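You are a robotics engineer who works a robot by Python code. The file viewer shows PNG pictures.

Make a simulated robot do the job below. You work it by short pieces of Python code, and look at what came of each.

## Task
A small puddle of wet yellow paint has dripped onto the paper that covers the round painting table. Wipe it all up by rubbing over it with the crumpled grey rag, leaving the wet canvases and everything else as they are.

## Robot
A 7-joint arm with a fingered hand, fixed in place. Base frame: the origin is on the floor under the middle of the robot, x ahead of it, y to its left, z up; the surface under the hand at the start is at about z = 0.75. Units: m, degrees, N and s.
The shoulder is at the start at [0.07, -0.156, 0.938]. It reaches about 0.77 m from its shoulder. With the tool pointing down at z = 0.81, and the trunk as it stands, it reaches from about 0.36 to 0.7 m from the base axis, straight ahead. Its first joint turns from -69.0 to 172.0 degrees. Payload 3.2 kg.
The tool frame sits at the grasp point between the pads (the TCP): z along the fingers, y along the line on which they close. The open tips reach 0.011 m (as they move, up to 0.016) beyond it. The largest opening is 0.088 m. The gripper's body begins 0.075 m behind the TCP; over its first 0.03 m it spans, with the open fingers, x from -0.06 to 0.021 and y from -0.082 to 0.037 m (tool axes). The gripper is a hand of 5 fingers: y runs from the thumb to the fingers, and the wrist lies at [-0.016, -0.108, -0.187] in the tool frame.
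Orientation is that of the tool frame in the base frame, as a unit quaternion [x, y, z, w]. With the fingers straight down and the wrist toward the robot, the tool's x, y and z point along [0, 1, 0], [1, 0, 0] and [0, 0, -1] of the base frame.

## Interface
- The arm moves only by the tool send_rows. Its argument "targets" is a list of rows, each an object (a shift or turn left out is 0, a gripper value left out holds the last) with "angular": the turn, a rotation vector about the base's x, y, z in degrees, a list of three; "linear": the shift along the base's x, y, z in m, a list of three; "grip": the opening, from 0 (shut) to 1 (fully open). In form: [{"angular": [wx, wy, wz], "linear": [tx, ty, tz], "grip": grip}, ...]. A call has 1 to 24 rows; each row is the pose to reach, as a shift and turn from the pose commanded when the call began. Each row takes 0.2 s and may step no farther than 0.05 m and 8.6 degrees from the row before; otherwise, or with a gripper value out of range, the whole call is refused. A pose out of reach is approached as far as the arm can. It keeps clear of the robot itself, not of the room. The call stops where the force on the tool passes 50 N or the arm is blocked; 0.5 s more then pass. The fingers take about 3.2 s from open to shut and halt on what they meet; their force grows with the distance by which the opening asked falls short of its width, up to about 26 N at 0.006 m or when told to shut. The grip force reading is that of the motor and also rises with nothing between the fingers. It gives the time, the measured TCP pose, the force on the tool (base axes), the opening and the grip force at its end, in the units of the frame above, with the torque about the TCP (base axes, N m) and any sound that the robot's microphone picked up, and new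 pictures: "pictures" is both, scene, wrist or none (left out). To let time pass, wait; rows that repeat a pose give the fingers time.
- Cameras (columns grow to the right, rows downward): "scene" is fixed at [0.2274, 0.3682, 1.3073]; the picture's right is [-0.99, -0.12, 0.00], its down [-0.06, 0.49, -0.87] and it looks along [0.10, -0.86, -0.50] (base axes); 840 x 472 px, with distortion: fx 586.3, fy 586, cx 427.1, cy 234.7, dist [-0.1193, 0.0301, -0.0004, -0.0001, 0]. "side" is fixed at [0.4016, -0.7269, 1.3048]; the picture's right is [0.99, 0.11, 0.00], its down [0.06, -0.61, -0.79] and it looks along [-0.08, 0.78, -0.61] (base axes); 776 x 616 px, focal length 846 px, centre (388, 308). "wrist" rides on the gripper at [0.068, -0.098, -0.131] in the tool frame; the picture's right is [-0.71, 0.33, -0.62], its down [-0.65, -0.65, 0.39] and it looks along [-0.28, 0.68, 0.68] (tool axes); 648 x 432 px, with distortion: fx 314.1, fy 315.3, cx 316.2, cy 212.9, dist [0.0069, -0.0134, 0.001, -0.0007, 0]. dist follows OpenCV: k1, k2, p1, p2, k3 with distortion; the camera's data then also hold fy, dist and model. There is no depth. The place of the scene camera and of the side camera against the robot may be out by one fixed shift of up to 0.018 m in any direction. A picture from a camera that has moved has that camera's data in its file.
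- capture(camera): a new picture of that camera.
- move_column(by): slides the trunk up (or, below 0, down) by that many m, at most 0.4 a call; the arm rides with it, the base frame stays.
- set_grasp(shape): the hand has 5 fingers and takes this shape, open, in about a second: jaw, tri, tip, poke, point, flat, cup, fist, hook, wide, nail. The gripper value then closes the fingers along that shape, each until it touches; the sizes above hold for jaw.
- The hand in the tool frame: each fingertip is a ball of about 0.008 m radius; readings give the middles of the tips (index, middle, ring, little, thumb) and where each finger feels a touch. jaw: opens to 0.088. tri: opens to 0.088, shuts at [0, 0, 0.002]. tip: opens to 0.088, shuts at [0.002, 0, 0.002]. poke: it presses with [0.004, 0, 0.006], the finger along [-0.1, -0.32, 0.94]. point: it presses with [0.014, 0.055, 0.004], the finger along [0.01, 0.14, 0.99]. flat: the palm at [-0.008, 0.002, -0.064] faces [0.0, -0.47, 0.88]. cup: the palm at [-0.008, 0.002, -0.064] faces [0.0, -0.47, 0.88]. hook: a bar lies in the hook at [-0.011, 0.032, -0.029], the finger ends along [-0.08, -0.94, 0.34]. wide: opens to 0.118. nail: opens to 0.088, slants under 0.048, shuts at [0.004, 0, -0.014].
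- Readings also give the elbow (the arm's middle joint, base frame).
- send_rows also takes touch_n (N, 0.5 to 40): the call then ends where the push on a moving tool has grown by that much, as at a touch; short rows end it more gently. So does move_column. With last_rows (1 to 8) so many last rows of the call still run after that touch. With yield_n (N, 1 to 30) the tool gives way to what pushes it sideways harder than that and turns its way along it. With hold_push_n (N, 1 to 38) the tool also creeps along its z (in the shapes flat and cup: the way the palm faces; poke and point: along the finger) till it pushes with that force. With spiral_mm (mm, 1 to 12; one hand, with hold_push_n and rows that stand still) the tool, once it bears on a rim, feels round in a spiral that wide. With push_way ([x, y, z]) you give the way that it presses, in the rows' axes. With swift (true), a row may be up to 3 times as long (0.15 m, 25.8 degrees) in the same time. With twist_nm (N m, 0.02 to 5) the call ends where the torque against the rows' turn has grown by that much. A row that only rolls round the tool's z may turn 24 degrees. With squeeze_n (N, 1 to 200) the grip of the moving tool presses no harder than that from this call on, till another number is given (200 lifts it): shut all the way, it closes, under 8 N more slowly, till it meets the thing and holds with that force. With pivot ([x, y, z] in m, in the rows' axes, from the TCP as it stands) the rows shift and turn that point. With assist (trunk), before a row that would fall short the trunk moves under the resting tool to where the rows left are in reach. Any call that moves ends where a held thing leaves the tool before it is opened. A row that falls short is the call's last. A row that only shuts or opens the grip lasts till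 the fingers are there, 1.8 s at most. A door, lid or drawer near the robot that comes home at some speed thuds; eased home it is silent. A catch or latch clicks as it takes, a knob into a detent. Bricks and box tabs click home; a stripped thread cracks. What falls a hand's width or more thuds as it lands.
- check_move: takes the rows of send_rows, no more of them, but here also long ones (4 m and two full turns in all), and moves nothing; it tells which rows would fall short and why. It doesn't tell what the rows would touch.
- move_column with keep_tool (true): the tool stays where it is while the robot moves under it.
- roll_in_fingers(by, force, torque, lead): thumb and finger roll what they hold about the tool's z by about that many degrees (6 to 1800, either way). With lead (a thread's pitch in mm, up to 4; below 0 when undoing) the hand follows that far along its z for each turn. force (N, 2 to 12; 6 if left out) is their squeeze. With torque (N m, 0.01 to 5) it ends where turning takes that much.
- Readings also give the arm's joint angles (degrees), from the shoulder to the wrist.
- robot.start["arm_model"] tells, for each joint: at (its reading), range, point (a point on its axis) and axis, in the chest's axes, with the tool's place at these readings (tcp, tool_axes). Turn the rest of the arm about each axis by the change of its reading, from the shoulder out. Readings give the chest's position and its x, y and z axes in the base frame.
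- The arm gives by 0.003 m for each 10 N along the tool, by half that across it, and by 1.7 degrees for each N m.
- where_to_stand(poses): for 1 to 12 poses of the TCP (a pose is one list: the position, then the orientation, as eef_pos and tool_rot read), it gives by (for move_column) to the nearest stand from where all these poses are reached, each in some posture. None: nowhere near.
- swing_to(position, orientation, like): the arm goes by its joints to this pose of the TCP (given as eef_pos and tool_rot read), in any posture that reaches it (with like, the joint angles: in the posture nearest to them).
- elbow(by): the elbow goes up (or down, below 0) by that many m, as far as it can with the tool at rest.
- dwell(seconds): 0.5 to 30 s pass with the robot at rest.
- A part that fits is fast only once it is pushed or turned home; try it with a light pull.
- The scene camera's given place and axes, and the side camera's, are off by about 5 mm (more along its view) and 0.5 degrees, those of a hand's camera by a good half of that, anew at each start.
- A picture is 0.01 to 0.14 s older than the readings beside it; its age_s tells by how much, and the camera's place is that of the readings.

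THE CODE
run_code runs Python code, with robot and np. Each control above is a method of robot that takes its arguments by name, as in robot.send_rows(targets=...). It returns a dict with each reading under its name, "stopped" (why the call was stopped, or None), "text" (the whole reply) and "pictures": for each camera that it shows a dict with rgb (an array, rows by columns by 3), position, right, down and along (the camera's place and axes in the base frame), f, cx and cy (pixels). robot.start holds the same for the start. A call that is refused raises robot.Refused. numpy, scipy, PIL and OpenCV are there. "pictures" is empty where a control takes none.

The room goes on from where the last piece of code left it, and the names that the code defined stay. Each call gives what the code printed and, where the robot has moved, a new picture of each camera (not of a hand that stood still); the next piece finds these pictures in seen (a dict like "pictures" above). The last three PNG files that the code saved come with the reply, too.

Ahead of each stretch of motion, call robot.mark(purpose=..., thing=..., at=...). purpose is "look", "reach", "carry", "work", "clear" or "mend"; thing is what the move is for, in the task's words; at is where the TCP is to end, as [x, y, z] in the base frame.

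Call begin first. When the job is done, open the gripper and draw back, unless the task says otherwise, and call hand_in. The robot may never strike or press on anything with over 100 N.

Request:
begin()

```text
The code runs in /workdir/runs/start0.
t: 0.0
eef_pos: [0.4292, -0.3312, 0.9532]
tool_rot: [0.706, 0.708, 0.0, -0.001]
ft_force: [-0.1, 0.0, -0.6]
ft_torque: [-0.05, -0.02, 0.01]
grip_width: 0.0877
grasp_force: 0.2
shape: jaw
fingertips: [[0.0092, 0.0499, -0.0007], [-0.0101, 0.0527, 0.0029], [-0.0284, 0.0509, -0.0008], [-0.0461, 0.0469, -0.0197], [0.0004, -0.0529, 0.0022]]
joint angles: [166.8, 90.5, 52.2, 106.9, -89.8, -92.0, 16.5]
elbow: [0.0936, -0.4054, 0.9541]
trunk travel left (down, up): [-0.563, 0.277]
chest position: [0.0005, -0.0024, 0.938]
chest axes: [[1.0, 0.0002, -0.0002], [-0.0002, 1.0, 0.0019], [0.0002, -0.0019, 1.0]]
at 0 s; pictures: scene, wrist, side
```

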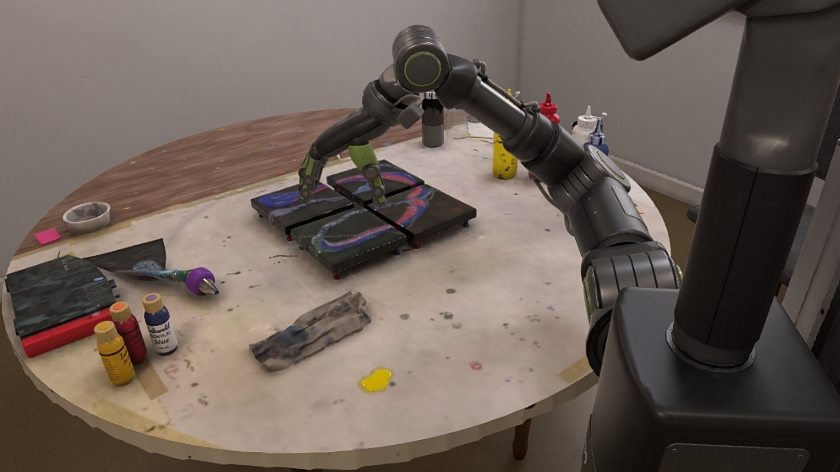

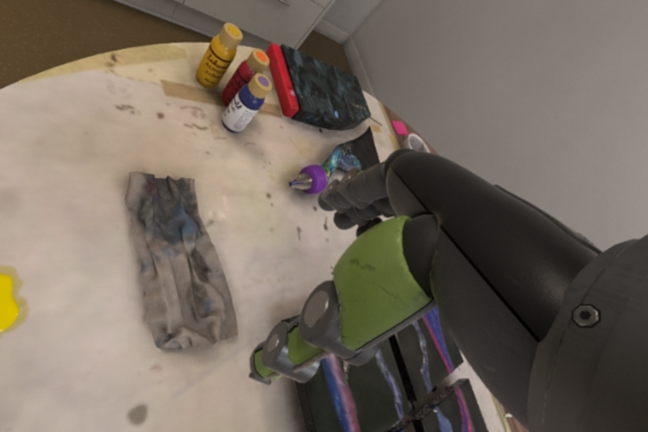

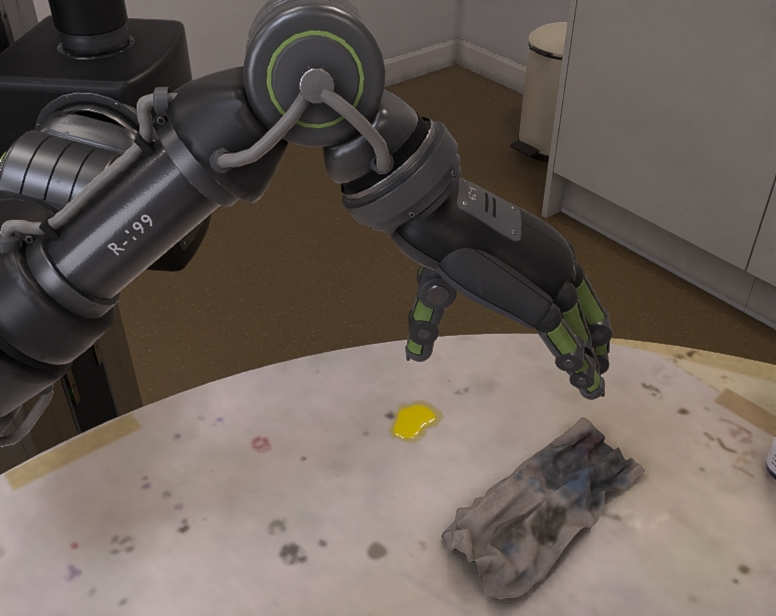

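```python
import cv2, numpy as np
from PIL import Image
print(robot.start.keys())
P=robot.start['pictures']
for k,v in P.items():
    print(k,{a:b for a,b in v.items() if a!='rgb'})
print(robot.start['arm_model'])
def crop(p,box,name,s=4):
    im=Image.fromarray(np.asarray(p['rgb']).astype(np.uint8)).crop(box)
    im.resize((im.width*s,im.height*s),Image.LANCZOS).save(name)
crop(P['scene'],(230,270,430,410),'a.png',5)
crop(P['side'],(370,380,670,616),'b.png',4)
crop(P['wrist'],(0,150,270,370),'c.png',4)
```

```text
dict_keys(['stopped', 'text', 't', 'eef_pos', 'tool_rot', 'ft_force', 'ft_torque', 'grip_width', 'grasp_force', 'shape', 'fingertips', 'joint angles', 'elbow', 'trunk travel left (down, up)', 'chest position', 'chest axes', 'pictures', 'arm_model'])
scene {'position': array([0.2274, 0.3682, 1.3073]), 'right': array([-0.9929, -0.1192,  0.    ]), 'down': array([-0.0594,  0.495 , -0.8669]), 'along': array([ 0.1033, -0.8607, -0.4985]), 'f': 586.3, 'cx': 427.1, 'cy': 234.7, 'fy': 586.0, 'dist': array([-1.193e-01,  3.010e-02, -4.000e-04, -1.000e-04,  0.000e+00]), 'model': 'radial', 'age_s': 0.016}
wrist {'position': array([ 0.3325, -0.2644,  1.0841]), 'right': array([ 0.3321, -0.7079,  0.6234]), 'down': array([-0.6533, -0.6494, -0.3893]), 'along': array([ 0.6803, -0.2779, -0.6781]), 'f': 314.1, 'cx': 316.2, 'cy': 212.9, 'fy': 315.3, 'dist': array([ 0.0069, -0.0134,  0.001 , -0.0007,  0.    ]), 'model': 'radial', 'age_s': 0.02}
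side {'position': array([ 0.4016, -0.7269,  1.3048]), 'right': array([0.9944, 0.1054, 0.    ]), 'down': array([ 0.0647, -0.6108, -0.7892]), 'along': array([-0.0831,  0.7848, -0.6142]), 'f': 846.2, 'cx': 388.0, 'cy': 308.0, 'age_s': 0.04}
{'at': [166.78, 90.48, 52.19, 106.92, -89.75, -91.97, 16.51], 'range': [[-66.0, 170.0], [-23.0, 147.0], [-147.0, 147.0], [2.0, 144.0], [-164.0, 164.0], [-115.0, 115.0], [-172.0, 172.0]], 'point': [[0.0698, -0.0883, 0.0004], [0.0698, -0.154, 0.0006], [0.0697, -0.2285, 0.0001], [0.0912, -0.4026, 0.0167], [0.1696, -0.4019, 0.0801], [0.3226, -0.3431, 0.2043], [0.3558, -0.3432, 0.1604]], 'axis': [[0.0, -1.0, 0.0019], [0.9735, -0.0004, -0.2286], [-0.0019, -1.0, -0.0063], [-0.6291, -0.0037, 0.7773], [0.7442, 0.2859, 0.6036], [0.2272, -0.9582, 0.1738], [0.6022, -0.002, -0.7984]], 'slides': [False, False, False, False, False, False, False], 'tcp': [0.4305, -0.3274, 0.0175], 'tool_axes': [[-0.0003, 1.0, -0.0027], [1.0, 0.0003, 0.0004], [0.0004, -0.0027, -1.0]]}
at 0 s; pictures: a.png, b.png, c.png
```

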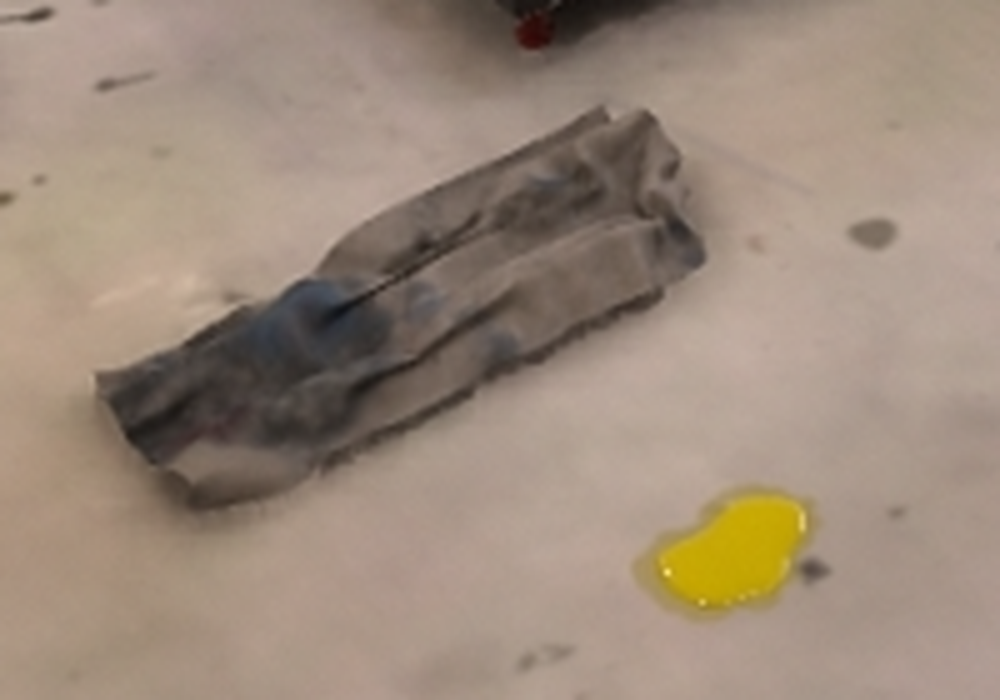

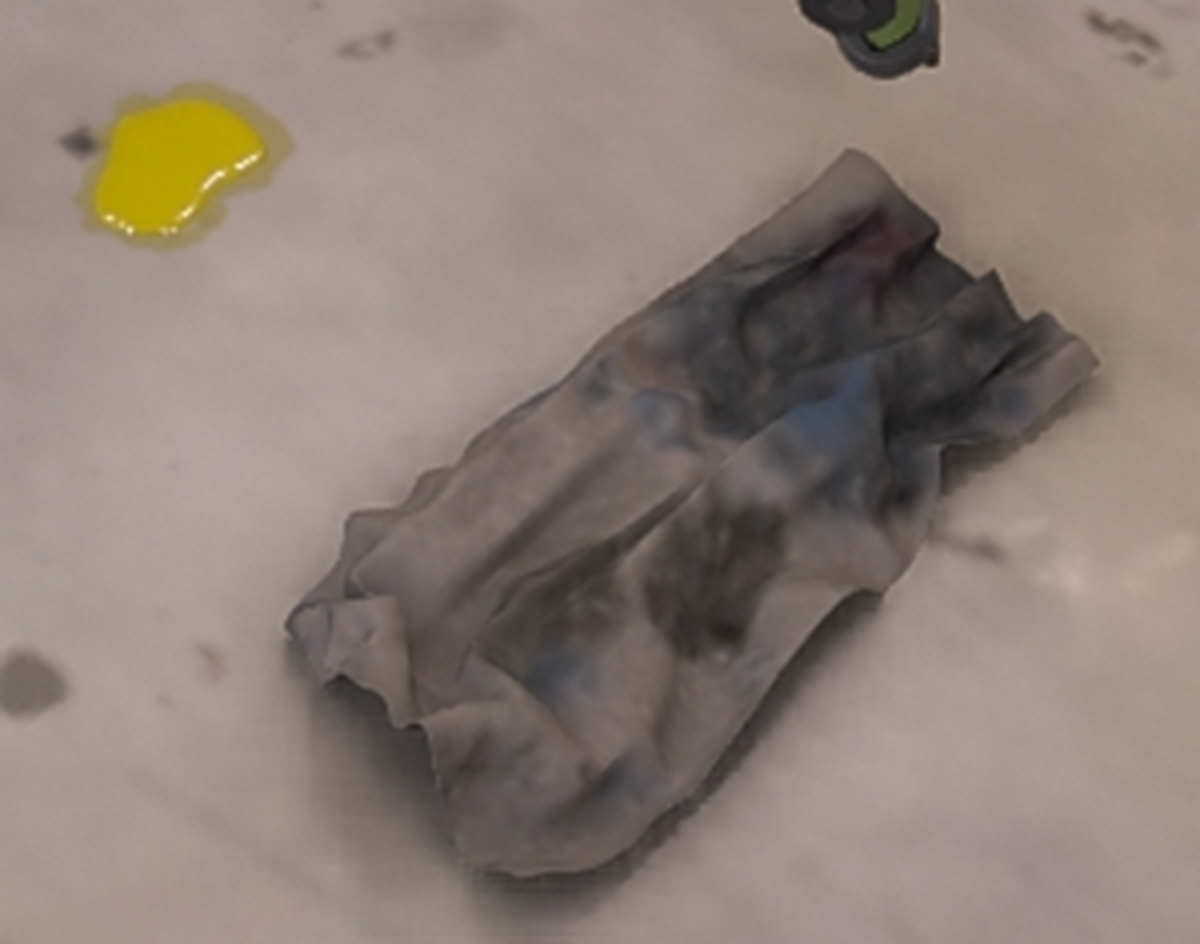

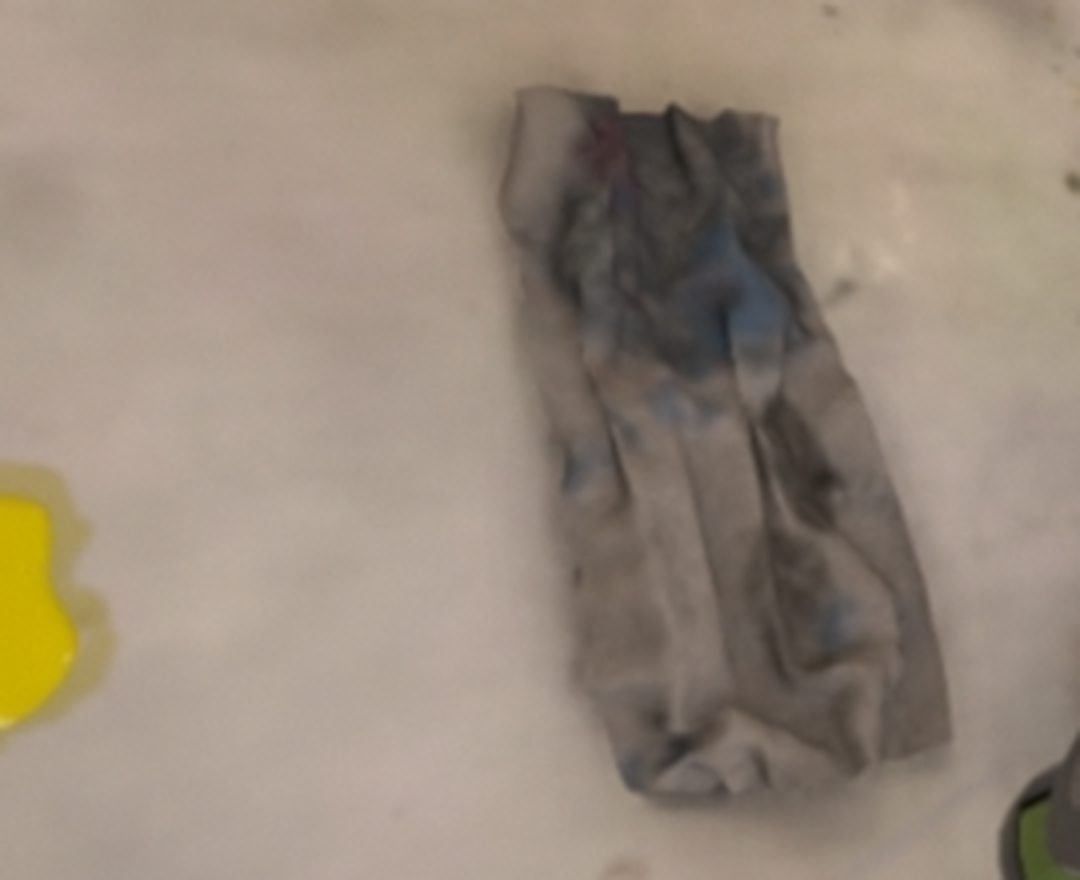

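```python
def Kd(p):
    K=np.array([[p['f'],0,p['cx']],[0,p.get('fy',p['f']),p['cy']],[0,0,1.]])
    return K,np.array(p.get('dist',np.zeros(5)),float)
def ray(p,uv):
    K,d=Kd(p)
    n=cv2.undistortPoints(np.array([[uv]],float),K,d)[0,0]
    v=n[0]*np.array(p['right'])+n[1]*np.array(p['down'])+np.array(p['along'])
    return np.array(p['position'],float),v/np.linalg.norm(v)
def onz(p,uv,z):
    o,v=ray(p,uv); return o+v*(z-o[2])/v[2]
def proj(p,X):
    X=np.atleast_2d(X)-np.array(p['position'])
    R=np.array([p['right'],p['down'],p['along']])
    K,d=Kd(p)
    uv,_=cv2.projectPoints((X@R.T).astype(float),np.zeros(3),np.zeros(3),K,d)
    return uv[:,0]
def tri(obs):
    A=np.zeros((3,3));b=np.zeros(3);rs=[]
    for p,uv in obs:
        o,v=ray(p,uv);M=np.eye(3)-np.outer(v,v);A+=M;b+=M@o;rs.append((o,M))
    X=np.linalg.solve(A,b)
    return X,[round(float(np.linalg.norm(M@(X-o))),4) for o,M in rs]
np.set_printoptions(precision=4,suppress=True)
sc,si,wr=P['scene'],P['side'],P['wrist']
A=lambda x,y:(230+x/5-.5,270+y/5-.5)
B=lambda x,y:(370+x/4-.5,380+y/4-.5)
C=lambda x,y:(0+x/4-.5,150+y/4-.5)
feat={'grey spot':(A(872,233),B(28,683),(137.5,414)),
'dark by puddle':(A(815,571),B(78,142),None),
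'puddle':(A(735,550),B(172,165),None),
'smear':(A(237,296),B(985,548),C(840,289)),
'pink':(A(757,243),B(209,660),C(622,872)),
'red ring':((475.5,365.5),(261,443.5),None),
'rag blue peak':(A(315,282),B(865,365),C(735,255)),
'rag blue low':(A(543,183),B(555,675),C(833,625)),
'rag blue mid':(A(420,298),B(655,415),C(680,410)),
'rag blue edge':(A(502,347),B(595,380),C(580,470)),
'rag corner far':(A(95,373),B(1098,362),C(778,117)),
}
for k,(a,b,c) in feat.items():
    print(k,'sc+si',*tri([(sc,a),(si,b)]))
    if c: print('    all',*tri([(sc,a),(si,b),(wr,c)]),'sc+wr',*tri([(sc,a),(wr,c)]),'si+wr',*tri([(si,b),(wr,c)]))
    print('    z=.75',onz(sc,a,.75),onz(si,b,.75),onz(wr,c,.75) if c else '')
def ortho(p,z=0.75,x0=0.15,x1=0.8,y0=-0.6,y1=0.1,res=0.001):
    xs=np.arange(x0,x1,res);ys=np.arange(y1,y0,-res)
    X,Y=np.meshgrid(xs,ys)
    pts=np.c_[X.ravel(),Y.ravel(),np.full(X.size,z)]
    uv=proj(p,pts).astype(np.float32)
    dep=(pts-p['position'])@p['along']
    uv[dep<0.05]=-1
    uv=uv.reshape(*X.shape,2)
    im=cv2.remap(np.asarray(p['rgb']).astype(np.uint8),uv[...,0],uv[...,1],cv2.INTER_CUBIC)
    return im
def grid(im,x0=0.15,x1=0.8,y0=-0.6,y1=0.1,res=0.001,st=0.05):
    im=im.copy()
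    for x in np.arange(np.ceil(x0/st)*st,x1,st):
        u=int(round((x-x0)/res));cv2.line(im,(u,0),(u,im.shape[0]),(0,255,255),1);cv2.putText(im,'%.2f'%x,(u+2,12),0,0.4,(255,255,255))
    for y in np.arange(np.ceil(y0/st)*st,y1,st):
        v=int(round((y1-y)/res));cv2.line(im,(0,v),(im.shape[1],v),(0,255,255),1);cv2.putText(im,'%.2f'%y,(2,v-2),0,0.4,(255,255,255))
    return im
for k,n in (('scene','a'),('side','b'),('wrist','c')):
    Image.fromarray(grid(ortho(P[k]))).save(n+'.png')
```

```text
grey spot sc+si [ 0.3488 -0.3306  0.7572] [0.002, 0.002]
    all [ 0.3499 -0.3342  0.7581] [0.0039, 0.0028, 0.0041] sc+wr [ 0.3503 -0.3402  0.7498] [0.0019, 0.0019] si+wr [ 0.3514 -0.3363  0.7655] [0.0001, 0.0001]
    z=.75 [ 0.3484 -0.3401  0.75  ] [ 0.35   -0.3251  0.75  ] [ 0.3522 -0.3399  0.75  ]
dark by puddle sc+si [ 0.3424 -0.1854  0.7579] [0.0028, 0.0028]
    z=.75 [ 0.3412 -0.1936  0.75  ] [ 0.3443 -0.177   0.75  ] 
puddle sc+si [ 0.3644 -0.1905  0.758 ] [0.0025, 0.0025]
    z=.75 [ 0.3638 -0.1988  0.75  ] [ 0.3664 -0.182   0.75  ] 
smear sc+si [ 0.5339 -0.2789  0.7563] [0.0036, 0.0036]
    all [ 0.5337 -0.2817  0.7561] [0.0035, 0.0048, 0.0032] sc+wr [ 0.5342 -0.285   0.7511] [0.0013, 0.0013] si+wr [ 0.5334 -0.2835  0.7608] [0.0033, 0.0033]
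    z=.75 [ 0.5333 -0.2854  0.75  ] [ 0.5391 -0.2723  0.75  ] [ 0.5363 -0.2851  0.75  ]
pink sc+si [ 0.3828 -0.3218  0.7572] [0.0022, 0.0022]
    all [ 0.3836 -0.325   0.758 ] [0.0037, 0.0029, 0.0036] sc+wr [ 0.3842 -0.3299  0.7508] [0.0018, 0.0018] si+wr [ 0.3845 -0.327   0.7646] [0.0007, 0.0007]
    z=.75 [ 0.3826 -0.3309  0.75  ] [ 0.3847 -0.316   0.75  ] [ 0.3862 -0.33    0.75  ]
red ring sc+si [ 0.2355 -0.2319  0.7586] [0.0023, 0.0023]
    z=.75 [ 0.2333 -0.2421  0.75  ] [ 0.2353 -0.2241  0.75  ] 
rag blue peak sc+si [ 0.504  -0.2583  0.7824] [0.0078, 0.0078]
    all [ 0.5043 -0.2581  0.7827] [0.0082, 0.0075, 0.0008] sc+wr [ 0.4996 -0.2577  0.7837] [0.0043, 0.0043] si+wr [ 0.5092 -0.2567  0.7816] [0.0032, 0.0032]
    z=.75 [ 0.5119 -0.295   0.75  ] [ 0.5187 -0.2257  0.75  ] [ 0.5238 -0.2571  0.75  ]
rag blue low sc+si [ 0.449  -0.3274  0.7695] [0.0015, 0.0015]
    all [ 0.4491 -0.3308  0.7703] [0.0029, 0.0029, 0.0036] sc+wr [ 0.451 -0.336  0.763] [0.0007, 0.0007] si+wr [ 0.4484 -0.3328  0.7763] [0.0016, 0.0016]
    z=.75 [ 0.4555 -0.3525  0.75  ] [ 0.4523 -0.3123  0.75  ] [ 0.4566 -0.339   0.75  ]
rag blue mid sc+si [ 0.4693 -0.2648  0.773 ] [0.0014, 0.0014]
    all [ 0.4693 -0.2689  0.773 ] [0.0028, 0.0036, 0.0042] sc+wr [ 0.4713 -0.2732  0.7658] [0.0004, 0.0004] si+wr [ 0.4677 -0.2722  0.7804] [0.0022, 0.0022]
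    z=.75 [ 0.4781 -0.2918  0.75  ] [ 0.4736 -0.2443  0.75  ] [ 0.4787 -0.2737  0.75  ]
rag blue edge sc+si [ 0.4504 -0.2543  0.7672] [0.009, 0.009]
    all [ 0.4493 -0.2596  0.7666] [0.0078, 0.0117, 0.0065] sc+wr [ 0.4471 -0.2653  0.7573] [0.0021, 0.0021] si+wr [ 0.4509 -0.2632  0.7758] [0.008, 0.008]
    z=.75 [ 0.4477 -0.2729  0.75  ] [ 0.4612 -0.236   0.75  ] [ 0.4519 -0.2653  0.75  ]
rag corner far sc+si [ 0.5604 -0.2331  0.7624] [0.0042, 0.0042]
    all [ 0.5606 -0.2362  0.7623] [0.0045, 0.0051, 0.0034] sc+wr [ 0.5613 -0.2392  0.7572] [0.0023, 0.0023] si+wr [ 0.5601 -0.2388  0.7679] [0.0032, 0.0032]
    z=.75 [ 0.563  -0.2455  0.75  ] [ 0.5684 -0.2196  0.75  ] [ 0.5692 -0.2387  0.75  ]
at 0 s; pictures: a.png, b.png, c.png
```

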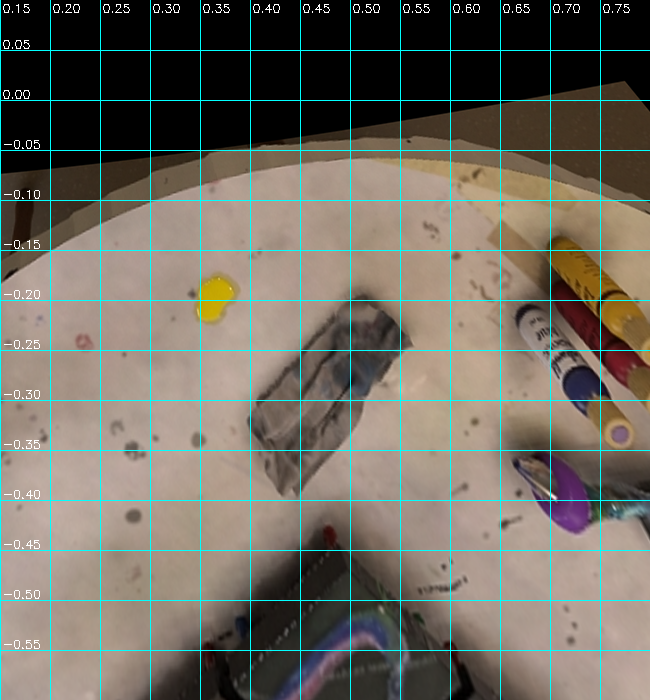

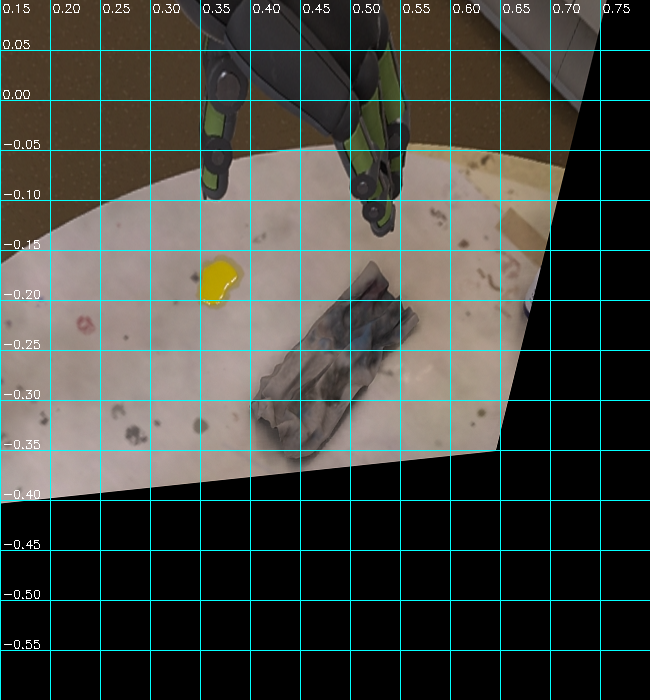

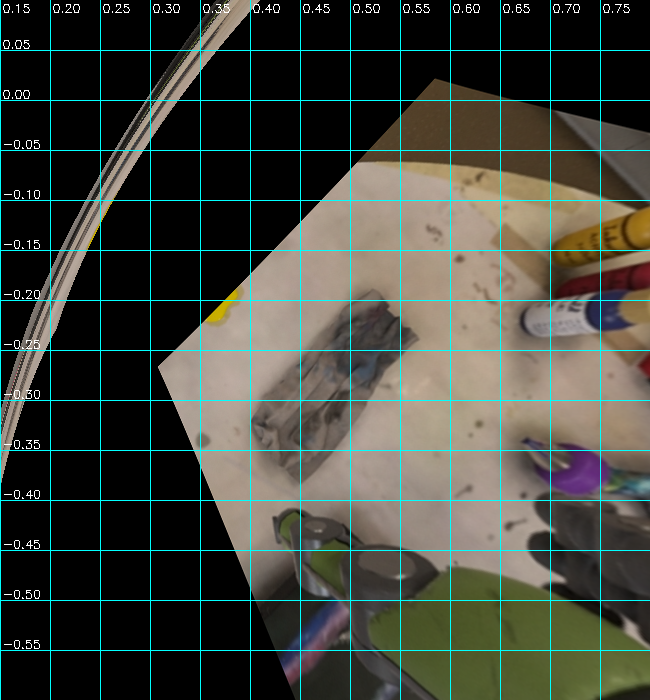

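```python
from scipy.spatial.transform import Rotation as Rot
R0=Rot.from_matrix(np.array([[0,1,0],[1,0,0],[0,0,-1.]]).T)
def ori(yaw): return Rot.from_euler('z',yaw,degrees=True)*R0
p0=np.array(robot.start['eef_pos'])
for yaw in (-40,-20,0):
    q=list(ori(yaw).as_quat())
    poses=[[0.478,-0.282,0.76]+list(ori(-40).as_quat()),[0.366,-0.199,0.76]+q,[0.32,-0.25,0.76]+q,[0.41,-0.15,0.76]+q,[0.33,-0.17,0.76]+q,[0.33,-0.17,0.82]+q]
    print(yaw,robot.where_to_stand(poses=poses)['text'])
    rows=[{'linear':list(np.array(p[:3])-p0),'angular':[0,0,-40 if i==0 else yaw]} for i,p in enumerate(poses)]
    print(robot.check_move(targets=rows)['text'])
kw=dict(x0=0.32,x1=0.6,y0=-0.42,y1=-0.14,res=0.0003)
si2=dict(si); si2['position']=si['position']+np.array([-0.001,-0.0145,0])
for p,n in ((sc,'a'),(si2,'b'),(wr,'c')):
    Image.fromarray(grid(ortho(p,z=0.757,**kw),st=0.02,**kw)).save(n+'.png')
```

```text
-40 by: None
would fall short: row 2, 3, 4, 5, 6 (row 2: joint 4 at its end (1 is at the shoulder); short by 0.031 m and 0.0 degrees; the last pose is in reach with the trunk moved by -0.1 m; with assist the robot looks for a place from which the rows are in reach)
fingertips at the last pose, as now bent (base frame): [[0.376, -0.194, 0.822], [0.365, -0.21, 0.818], [0.353, -0.223, 0.822], [0.338, -0.234, 0.841], [0.291, -0.135, 0.819]]
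-20 by: -0.2
would fall short: row 2, 3, 4, 5, 6 (row 2: joint 4 at its end (1 is at the shoulder); short by 0.042 m and 6.0 degrees; the last pose is in reach with the trunk moved by -0.1 m; with assist the robot looks for a place from which the rows are in reach)
fingertips at the last pose, as now bent (base frame): [[0.382, -0.177, 0.822], [0.377, -0.196, 0.818], [0.37, -0.212, 0.822], [0.36, -0.228, 0.841], [0.282, -0.151, 0.819]]
0 by: -0.2
would fall short: row 2, 3, 4, 5, 6 (row 2: joint 4 at its end (1 is at the shoulder); short by 0.041 m and 12.0 degrees; the last pose is in reach with the trunk moved by -0.1 m; with assist the robot looks for a place from which the rows are in reach)
fingertips at the last pose, as now bent (base frame): [[0.381, -0.16, 0.822], [0.383, -0.179, 0.818], [0.382, -0.197, 0.822], [0.378, -0.215, 0.841], [0.278, -0.169, 0.819]]
at 0 s; pictures: scene, wrist, side, a.png, b.png, c.png
```

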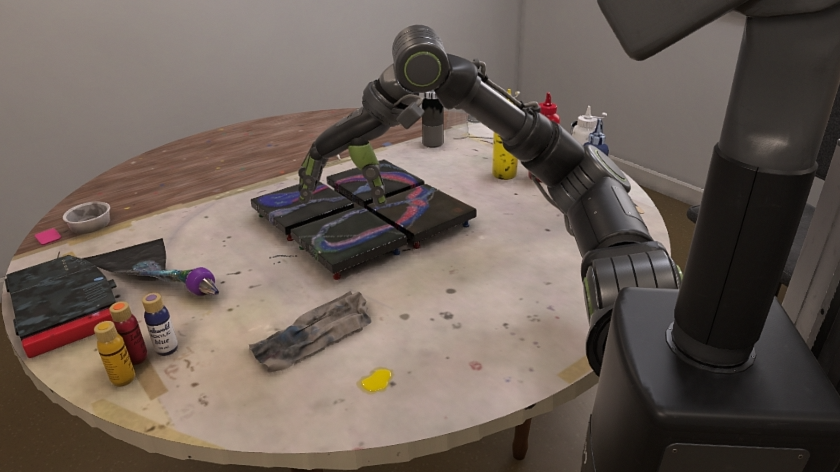

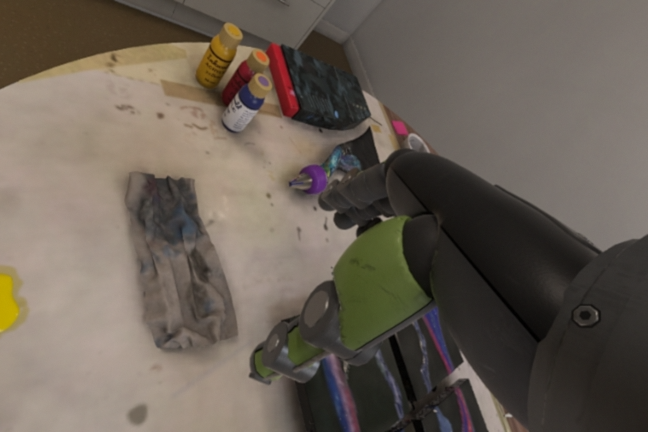

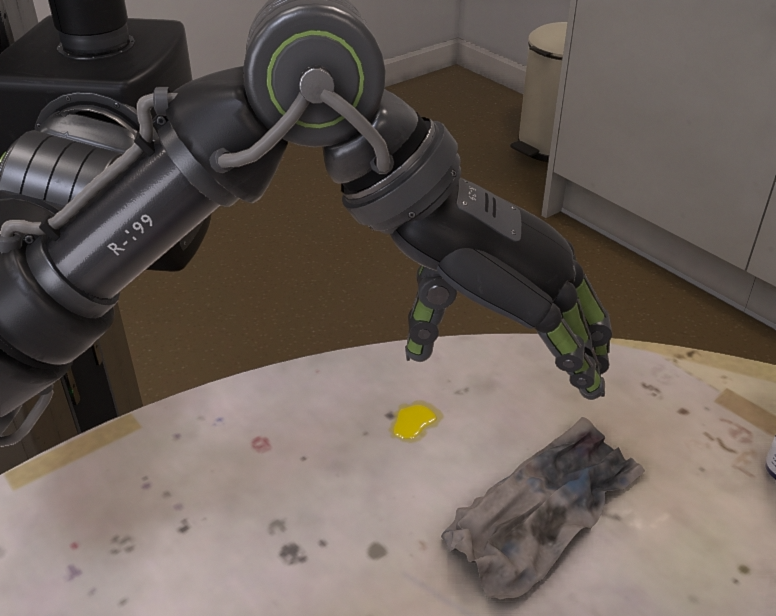

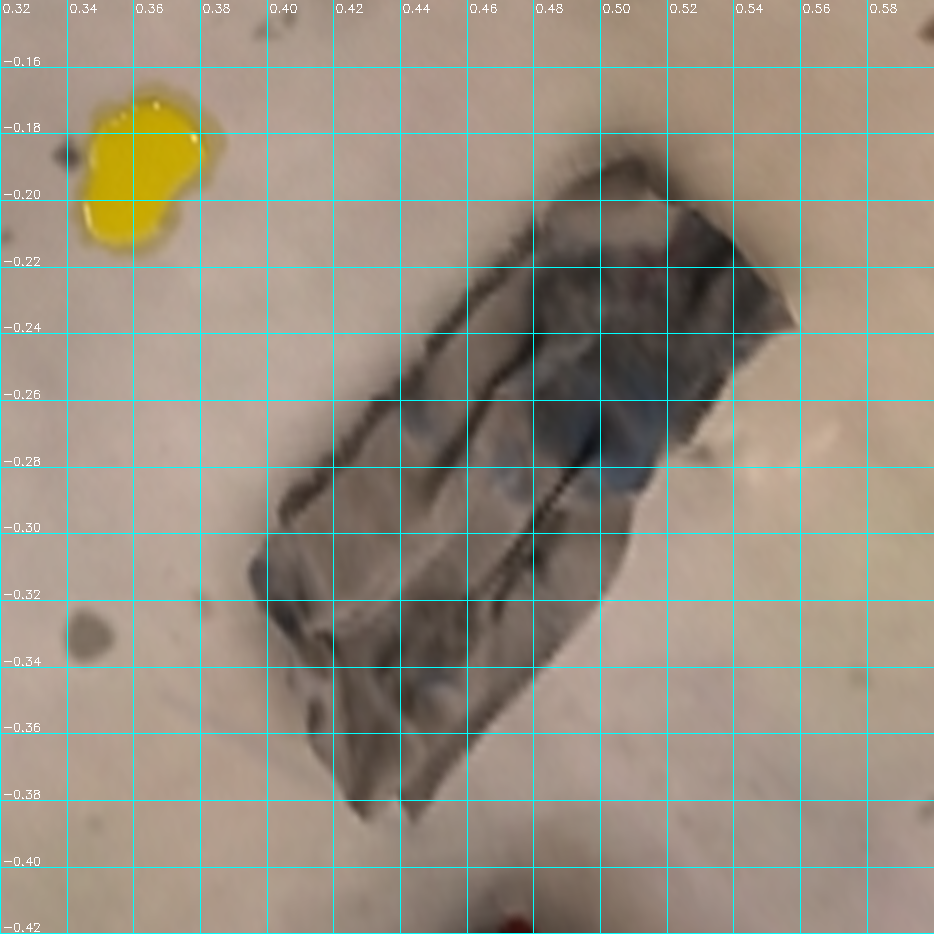

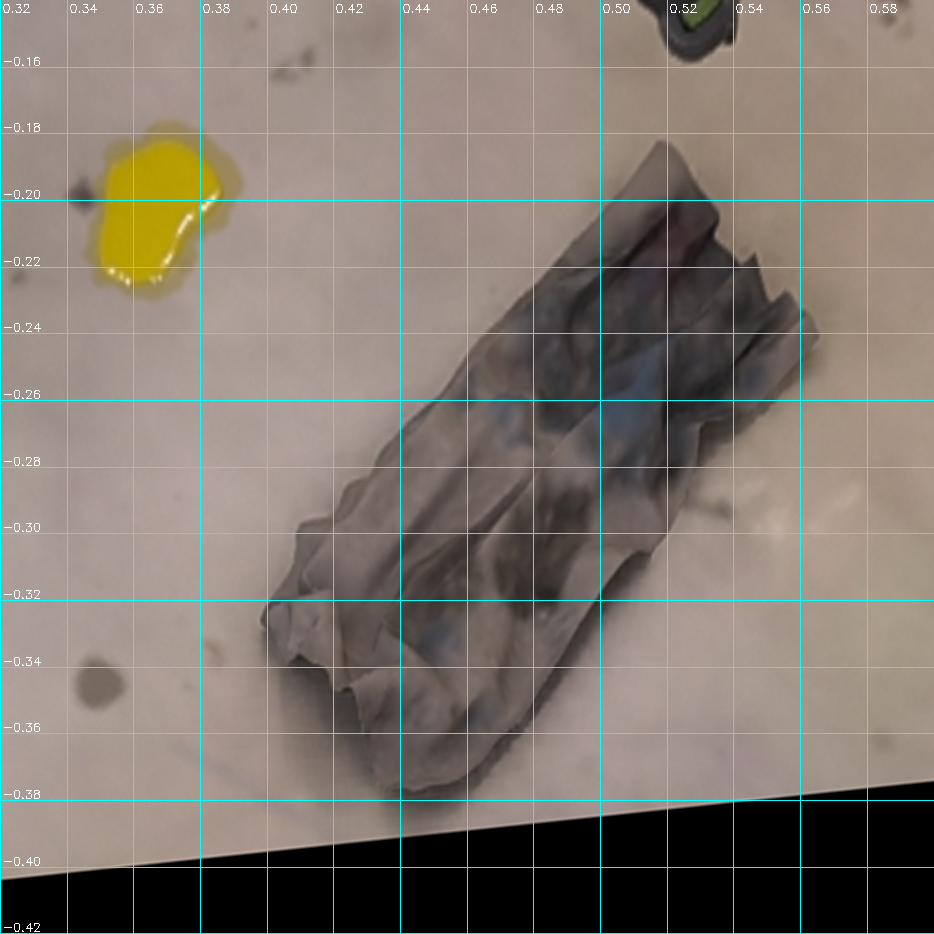

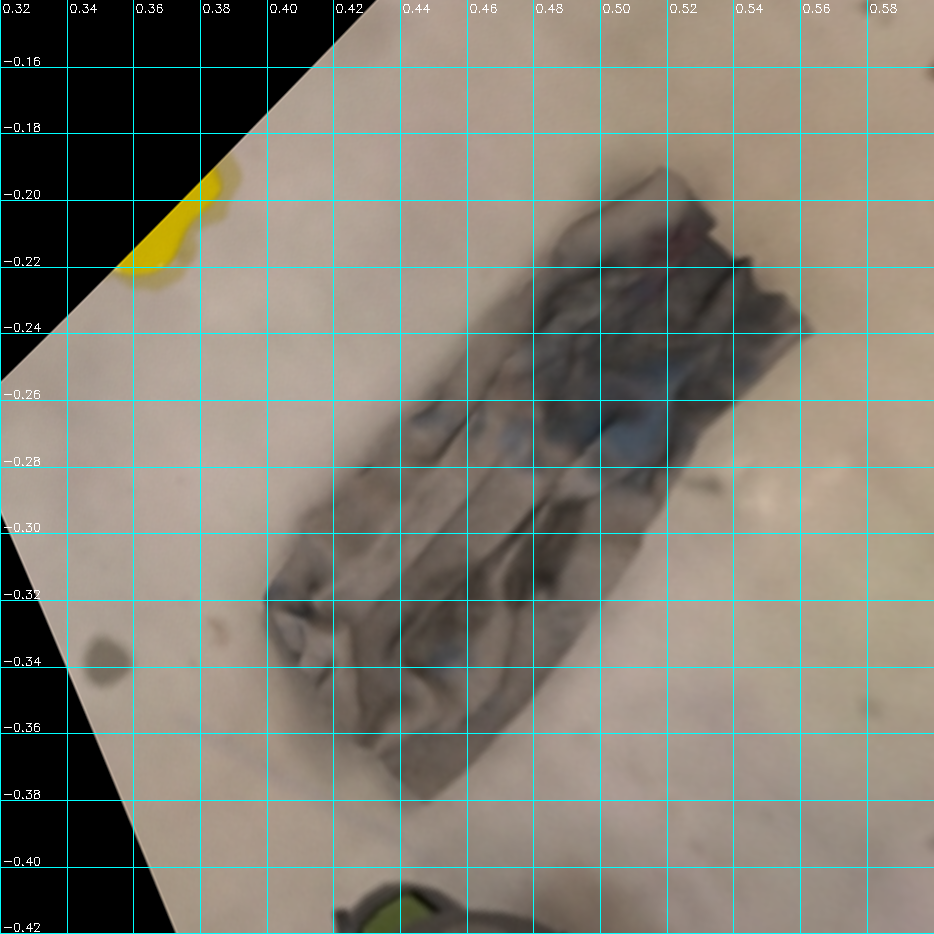

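```python
from scipy.optimize import least_squares
M=robot.start['arm_model']
q0=np.array(M['at']);PT=np.array(M['point']);AX=np.array(M['axis']);AX/=np.linalg.norm(AX,axis=1)[:,None]
rng=np.array(M['range'])
def fk(q,h=0.938):
    R=np.eye(3);t=np.zeros(3);pts=[]
    for i in range(7):
        pts.append(R@PT[i]+t)
        Ri=Rot.from_rotvec(AX[i]*np.radians(q[i]-q0[i])).as_matrix()
        t=t+R@(PT[i]-Ri@PT[i]);R=R@Ri
    c=np.array([0.0005,-0.0024,h])
    return R@np.array(M['tcp'])+t+c,R@np.array(M['tool_axes']).T,np.array(pts)+c
def ik(p,Rr,h,qs):
    def f(q):
        a,b,pts=fk(q,h)
        mid=rng.mean(1);half=(rng[:,1]-rng[:,0])/2
        return np.r_[(a-p)*100,Rot.from_matrix(b@Rr.as_matrix().T).as_rotvec()*30,0.02*((q-mid)/half)**3]
    r=least_squares(f,np.clip(qs,rng[:,0]+.1,rng[:,1]-.1),bounds=(rng[:,0],rng[:,1]),max_nfev=60)
    a,b,pts=fk(r.x,h)
    return r.x,np.linalg.norm(a-p),pts
for dh in (0,0.1,0.2,0.27):
    for yaw in (-70,-40,0,30,60):
        q,e,pts=ik(np.array([0.35,-0.199,0.762]),ori(yaw),0.938+dh,q0)
        print(dh,yaw,np.round(q),round(e,3),'elbow',pts[3].round(2))
```

```text
0 -70 [147.  59.  38. 143. -98. -98. 141.] 0.0 elbow [ 0.17 -0.36  1.05]
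0 -40 [ 167.   57.   17.  144. -103.  -77.  110.] 0.029 elbow [ 0.13 -0.36  1.07]
0 0 [ 170.  131.   24.  144. -126.  -98.   28.] 0.033 elbow [ 0.07 -0.35  0.78]
0 30 [ 169.  147.   32.  144. -115. -101.  -10.] 0.004 elbow [ 0.05 -0.3   0.74]
0 60 [135. 112.  53. 132. -76. -74. -36.] 0.0 elbow [ 0.03 -0.4   0.88]
0.1 -70 [ 134.   44.   26.  139. -109.  -81.  157.] 0.0 elbow [ 0.22 -0.32  1.15]
0.1 -40 [ 149.   13.    6.  144. -123.  -43.  157.] 0.017 elbow [ 0.22 -0.21  1.23]
0.1 0 [ 144.  136.   20.  144. -145.  -72.   26.] 0.022 elbow [-0.01 -0.34  0.88]
0.1 30 [ 115.  119.   47.  141. -112.  -50.   -3.] 0.0 elbow [-0.01 -0.38  0.98]
0.1 60 [124. 111.  42. 129. -83. -57. -45.] 0.0 elbow [ 0.02 -0.4   0.98]
0.2 -70 [ 170.  119.  -26.  134. -164. -101.  118.] 0.033 elbow [ 0.07 -0.37  1.01]
0.2 -40 [ 109.   56.   23.  135. -154.  -74.  142.] 0.0 elbow [ 0.22 -0.35  1.16]
0.2 0 [ 134.  132.    7.  136. -164.  -52.   37.] 0.0 elbow [-0.03 -0.34  1.  ]
0.2 30 [ 118.  107.   23.  129. -128.  -29.    7.] 0.0 elbow [ 0.03 -0.4   1.09]
0.2 60 [135. 101.  11. 117. -81. -36. -54.] 0.0 elbow [ 0.06 -0.4   1.09]
0.27 -70 [ 170.  120.  -31.  124. -164.  -90.  118.] 0.045 elbow [ 0.07 -0.36  1.07]
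0.27 -40 [ 170.  112.  -33.  125. -164.  -71.   96.] 0.033 elbow [ 0.08 -0.38  1.1 ]
0.27 0 [ 141.  147.    2.  122. -164.  -44.   20.] 0.005 elbow [-0.04 -0.29  1.03]
0.27 30 [ 144.  117.   -6.  116. -132.  -27.   -3.] 0.0 elbow [ 0.02 -0.38  1.1 ]
0.27 60 [158. 116. -13. 105. -91. -40. -61.] 0.0 elbow [ 0.05 -0.38  1.09]
at 0 s; pictures: none, as the robot has not moved
```

```python
for yaw in (-90,-70,-55,-40,-20,0,20,40,60):
    q=list(ori(yaw).as_quat())
    out=[]
    for r in (0,0.02,0.04):
        poses=[[0.478,-0.282,0.762]+list(ori(-40).as_quat())]+[[0.366+dx*r,-0.199+dy*r,0.762]+q for dx,dy in ((1,0),(-1,0),(0,1),(0,-1))]
        out.append(robot.where_to_stand(poses=poses)['text'])
    print(yaw,out)
```

```text
-90 ['by: 0.0', 'by: 0.0', 'by: 0.0']
-70 ['by: 0.0', 'by: 0.0', 'by: -0.1']
-55 ['by: -0.1', 'by: -0.1', 'by: 0.2']
-40 ['by: -0.1', 'by: -0.2', 'by: -0.2']
-20 ['by: -0.2', 'by: -0.2', 'by: -0.2']
0 ['by: -0.2', 'by: -0.2', 'by: -0.2']
20 ['by: -0.1', 'by: -0.1', 'by: -0.2']
40 ['by: 0.0', 'by: 0.0', 'by: -0.1']
60 ['by: 0.0', 'by: 0.0', 'by: 0.0']
at 0 s; pictures: scene, wrist, side
```

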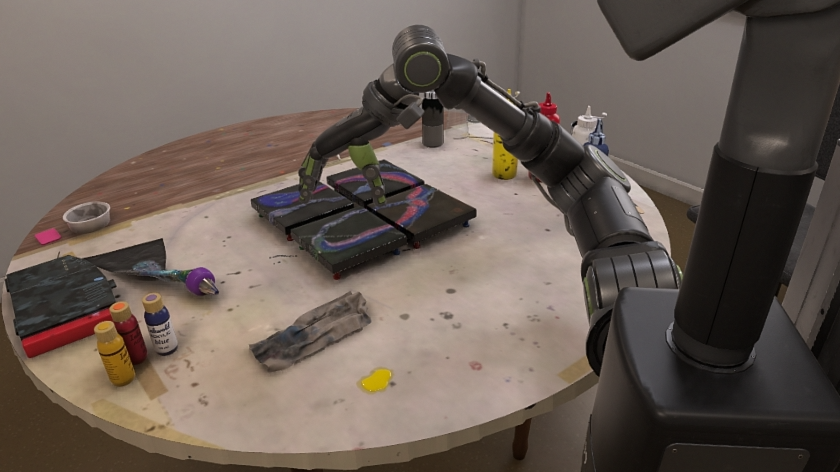

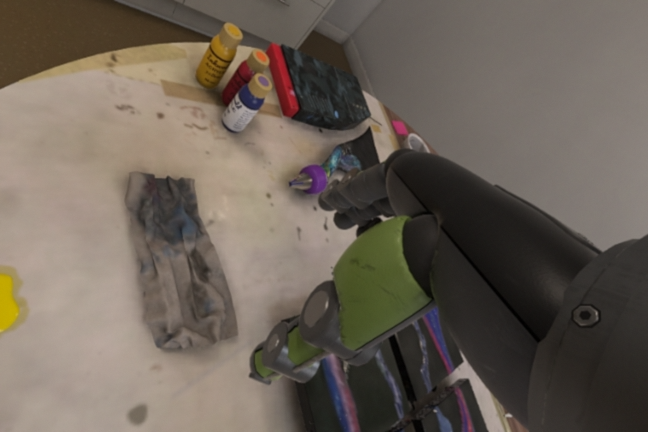

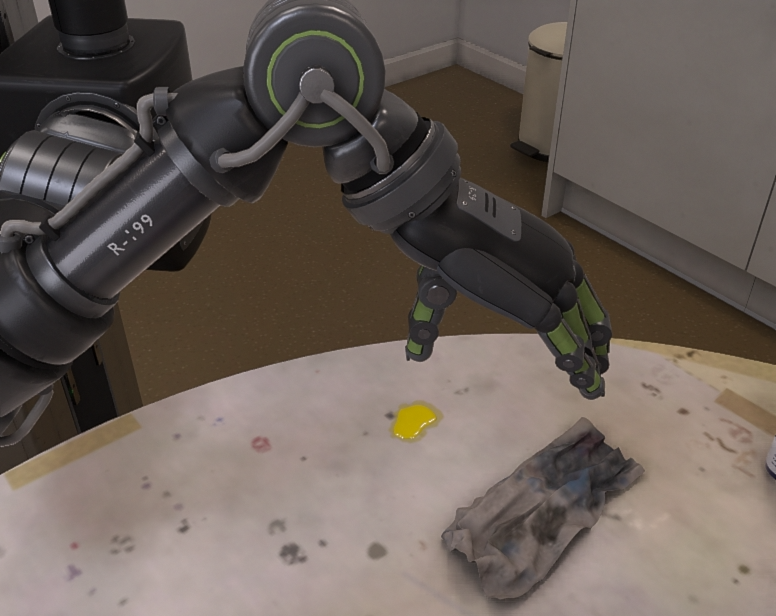

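```python
def chk(wps,pc=p0,yc=0):
    rows=[{'linear':[float(v) for v in np.array(p[:3])-pc],'angular':[0,0,float(p[3]-yc)]} for p in wps]
    return robot.check_move(targets=rows)['text']
for yaw in (-80,-90,-100):
    wps=[[0.478,-0.282,0.82,-40],[0.478,-0.282,0.76,-40],[0.478,-0.282,0.80,-40],[0.42,-0.22,0.80,yaw+10],[0.38,-0.2,0.79,yaw],[0.38,-0.2,0.76,yaw],[0.34,-0.2,0.76,yaw],[0.32,-0.2,0.76,yaw],[0.30,-0.2,0.76,yaw],[0.43,-0.2,0.76,yaw],[0.33,-0.22,0.76,yaw],[0.33,-0.18,0.76,yaw],[0.33,-0.24,0.76,yaw]]
    print(yaw,chk(wps))
    q=q0
    for w in wps:
        q,e,pts=ik(np.array(w[:3]),ori(w[3]),0.938,q); print('  ',w,np.round(q),round(e,3),pts[3].round(2))
```

```text
-80 would fall short: row 8, 9 (row 8: joint 4 at its end (1 is at the shoulder); short by 0.005 m and 0.0 degrees; the last pose is in reach with the trunk moved by -0.05 m; with assist the robot looks for a place from which the rows are in reach)
fingertips at the last pose, as now bent (base frame): [[0.349, -0.286, 0.762], [0.331, -0.292, 0.758], [0.313, -0.294, 0.762], [0.294, -0.293, 0.781], [0.322, -0.187, 0.759]]
   [0.478, -0.282, 0.82, -40] [ 134.   78.   57.  120. -114.  -87.   79.] 0.0 [ 0.13 -0.39  0.98]
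   [0.478, -0.282, 0.76, -40] [ 119.   80.   61.  121. -123.  -82.   83.] 0.0 [ 0.13 -0.4   0.96]
   [0.478, -0.282, 0.8, -40] [ 121.   80.   67.  120. -118.  -87.   80.] 0.0 [ 0.14 -0.4   0.96]
   [0.42, -0.22, 0.8, -70] [ 141.   58.   46.  126.  -98. -100.  127.] 0.0 [ 0.18 -0.36  1.04]
   [0.38, -0.2, 0.79, -80] [148.  49.  40. 131. -86. -98. 143.] 0.0 [ 0.18 -0.33  1.08]
   [0.38, -0.2, 0.76, -80] [148.  44.  33. 132. -87. -90. 146.] 0.0 [ 0.19 -0.32  1.09]
   [0.34, -0.2, 0.76, -80] [151.  50.  33. 141. -88. -94. 151.] 0.0 [ 0.17 -0.34  1.08]
   [0.32, -0.2, 0.76, -80] [ 141.   60.   43.  144.  -92. -105.  153.] 0.004 [ 0.18 -0.36  1.04]
   [0.3, -0.2, 0.76, -80] [ 122.   65.   62.  144.  -95. -115.  154.] 0.017 [ 0.19 -0.37  0.99]
   [0.43, -0.2, 0.76, -80] [ 126.   50.   53.  119.  -97. -101.  140.] 0.0 [ 0.22 -0.33  1.03]
   [0.33, -0.22, 0.76, -80] [ 152.   61.   32.  144.  -95. -101.  148.] 0.001 [ 0.15 -0.37  1.04]
   [0.33, -0.18, 0.76, -80] [151.  44.  36. 142. -83. -92. 155.] 0.0 [ 0.18 -0.32  1.09]
   [0.33, -0.24, 0.76, -80] [ 159.   65.   23.  144.  -98. -101.  143.] 0.002 [ 0.14 -0.38  1.04]
-90 would fall short: row 9 (row 9: joint 4 at its end (1 is at the shoulder); short by 0.004 m and 0.0 degrees; another posture of the arm reaches the last pose; with assist the robot looks for a place from which the rows are in reach)
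fingertips at the last pose, as now bent (base frame): [[0.34, -0.289, 0.762], [0.321, -0.291, 0.758], [0.303, -0.29, 0.762], [0.285, -0.286, 0.781], [0.331, -0.186, 0.759]]
   [0.478, -0.282, 0.82, -40] [ 134.   78.   57.  120. -114.  -87.   79.] 0.0 [ 0.13 -0.39  0.98]
   [0.478, -0.282, 0.76, -40] [ 119.   80.   61.  121. -123.  -82.   83.] 0.0 [ 0.13 -0.4   0.96]
   [0.478, -0.282, 0.8, -40] [ 121.   80.   67.  120. -118.  -87.   80.] 0.0 [ 0.14 -0.4   0.96]
   [0.42, -0.22, 0.8, -80] [ 142.   51.   43.  122.  -91. -100.  135.] 0.0 [ 0.19 -0.34  1.06]
   [0.38, -0.2, 0.79, -90] [152.  40.  33. 126. -76. -93. 149.] 0.0 [ 0.19 -0.3   1.11]
   [0.38, -0.2, 0.76, -90] [151.  33.  28. 127. -75. -85. 151.] 0.0 [ 0.2  -0.28  1.12]
   [0.34, -0.2, 0.76, -90] [155.  39.  28. 136. -76. -87. 156.] 0.0 [ 0.18 -0.3   1.11]
   [0.32, -0.2, 0.76, -90] [156.  43.  29. 141. -78. -91. 159.] 0.0 [ 0.17 -0.32  1.1 ]
   [0.3, -0.2, 0.76, -90] [ 142.   57.   42.  144.  -85. -105.  163.] 0.004 [ 0.18 -0.36  1.04]
   [0.43, -0.2, 0.76, -90] [140.  35.  35. 114. -80. -90. 147.] 0.0 [ 0.22 -0.28  1.09]
   [0.33, -0.22, 0.76, -90] [157.  49.  26. 140. -83. -93. 155.] 0.0 [ 0.16 -0.33  1.09]
   [0.33, -0.18, 0.76, -90] [155.  34.  31. 137. -72. -86. 159.] 0.0 [ 0.18 -0.28  1.12]
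   [0.33, -0.24, 0.76, -90] [158.  57.  23. 140. -89. -98. 152.] 0.0 [ 0.15 -0.36  1.06]
-100 every row is in reach
fingertips at the last pose, as now bent (base frame): [[0.332, -0.29, 0.762], [0.313, -0.288, 0.758], [0.295, -0.284, 0.762], [0.278, -0.277, 0.781], [0.341, -0.187, 0.759]]
   [0.478, -0.282, 0.82, -40] [ 134.   78.   57.  120. -114.  -87.   79.] 0.0 [ 0.13 -0.39  0.98]
   [0.478, -0.282, 0.76, -40] [ 119.   80.   61.  121. -123.  -82.   83.] 0.0 [ 0.13 -0.4   0.96]
   [0.478, -0.282, 0.8, -40] [ 121.   80.   67.  120. -118.  -87.   80.] 0.0 [ 0.14 -0.4   0.96]
   [0.42, -0.22, 0.8, -90] [ 139.   48.   45.  117.  -86. -103.  143.] 0.0 [ 0.2  -0.33  1.06]
   [0.38, -0.2, 0.79, -100] [152.  33.  30. 122. -68. -91. 154.] 0.0 [ 0.19 -0.28  1.12]
   [0.38, -0.2, 0.76, -100] [152.  26.  25. 122. -66. -82. 155.] 0.0 [ 0.2  -0.25  1.13]
   [0.34, -0.2, 0.76, -100] [160.  23.  21. 132. -61. -77. 157.] 0.0 [ 0.17 -0.24  1.15]
   [0.32, -0.2, 0.76, -100] [162.  26.  22. 137. -63. -79. 160.] 0.0 [ 0.17 -0.26  1.15]
   [0.3, -0.2, 0.76, -100] [163.  32.  24. 141. -65. -83. 164.] 0.0 [ 0.16 -0.28  1.14]
   [0.43, -0.2, 0.76, -100] [149.  11.  18. 109. -55. -74. 144.] 0.0 [ 0.22 -0.19  1.14]
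   [0.33, -0.22, 0.76, -100] [164.  25.  17. 135. -64. -76. 155.] 0.0 [ 0.16 -0.25  1.15]
   [0.33, -0.18, 0.76, -100] [160.  20.  25. 133. -58. -77. 160.] 0.0 [ 0.18 -0.23  1.15]
   [0.33, -0.24, 0.76, -100] [166.  28.  12. 136. -67. -76. 153.] 0.0 [ 0.15 -0.27  1.15]
at 0 s; pictures: scene, wrist, side
```

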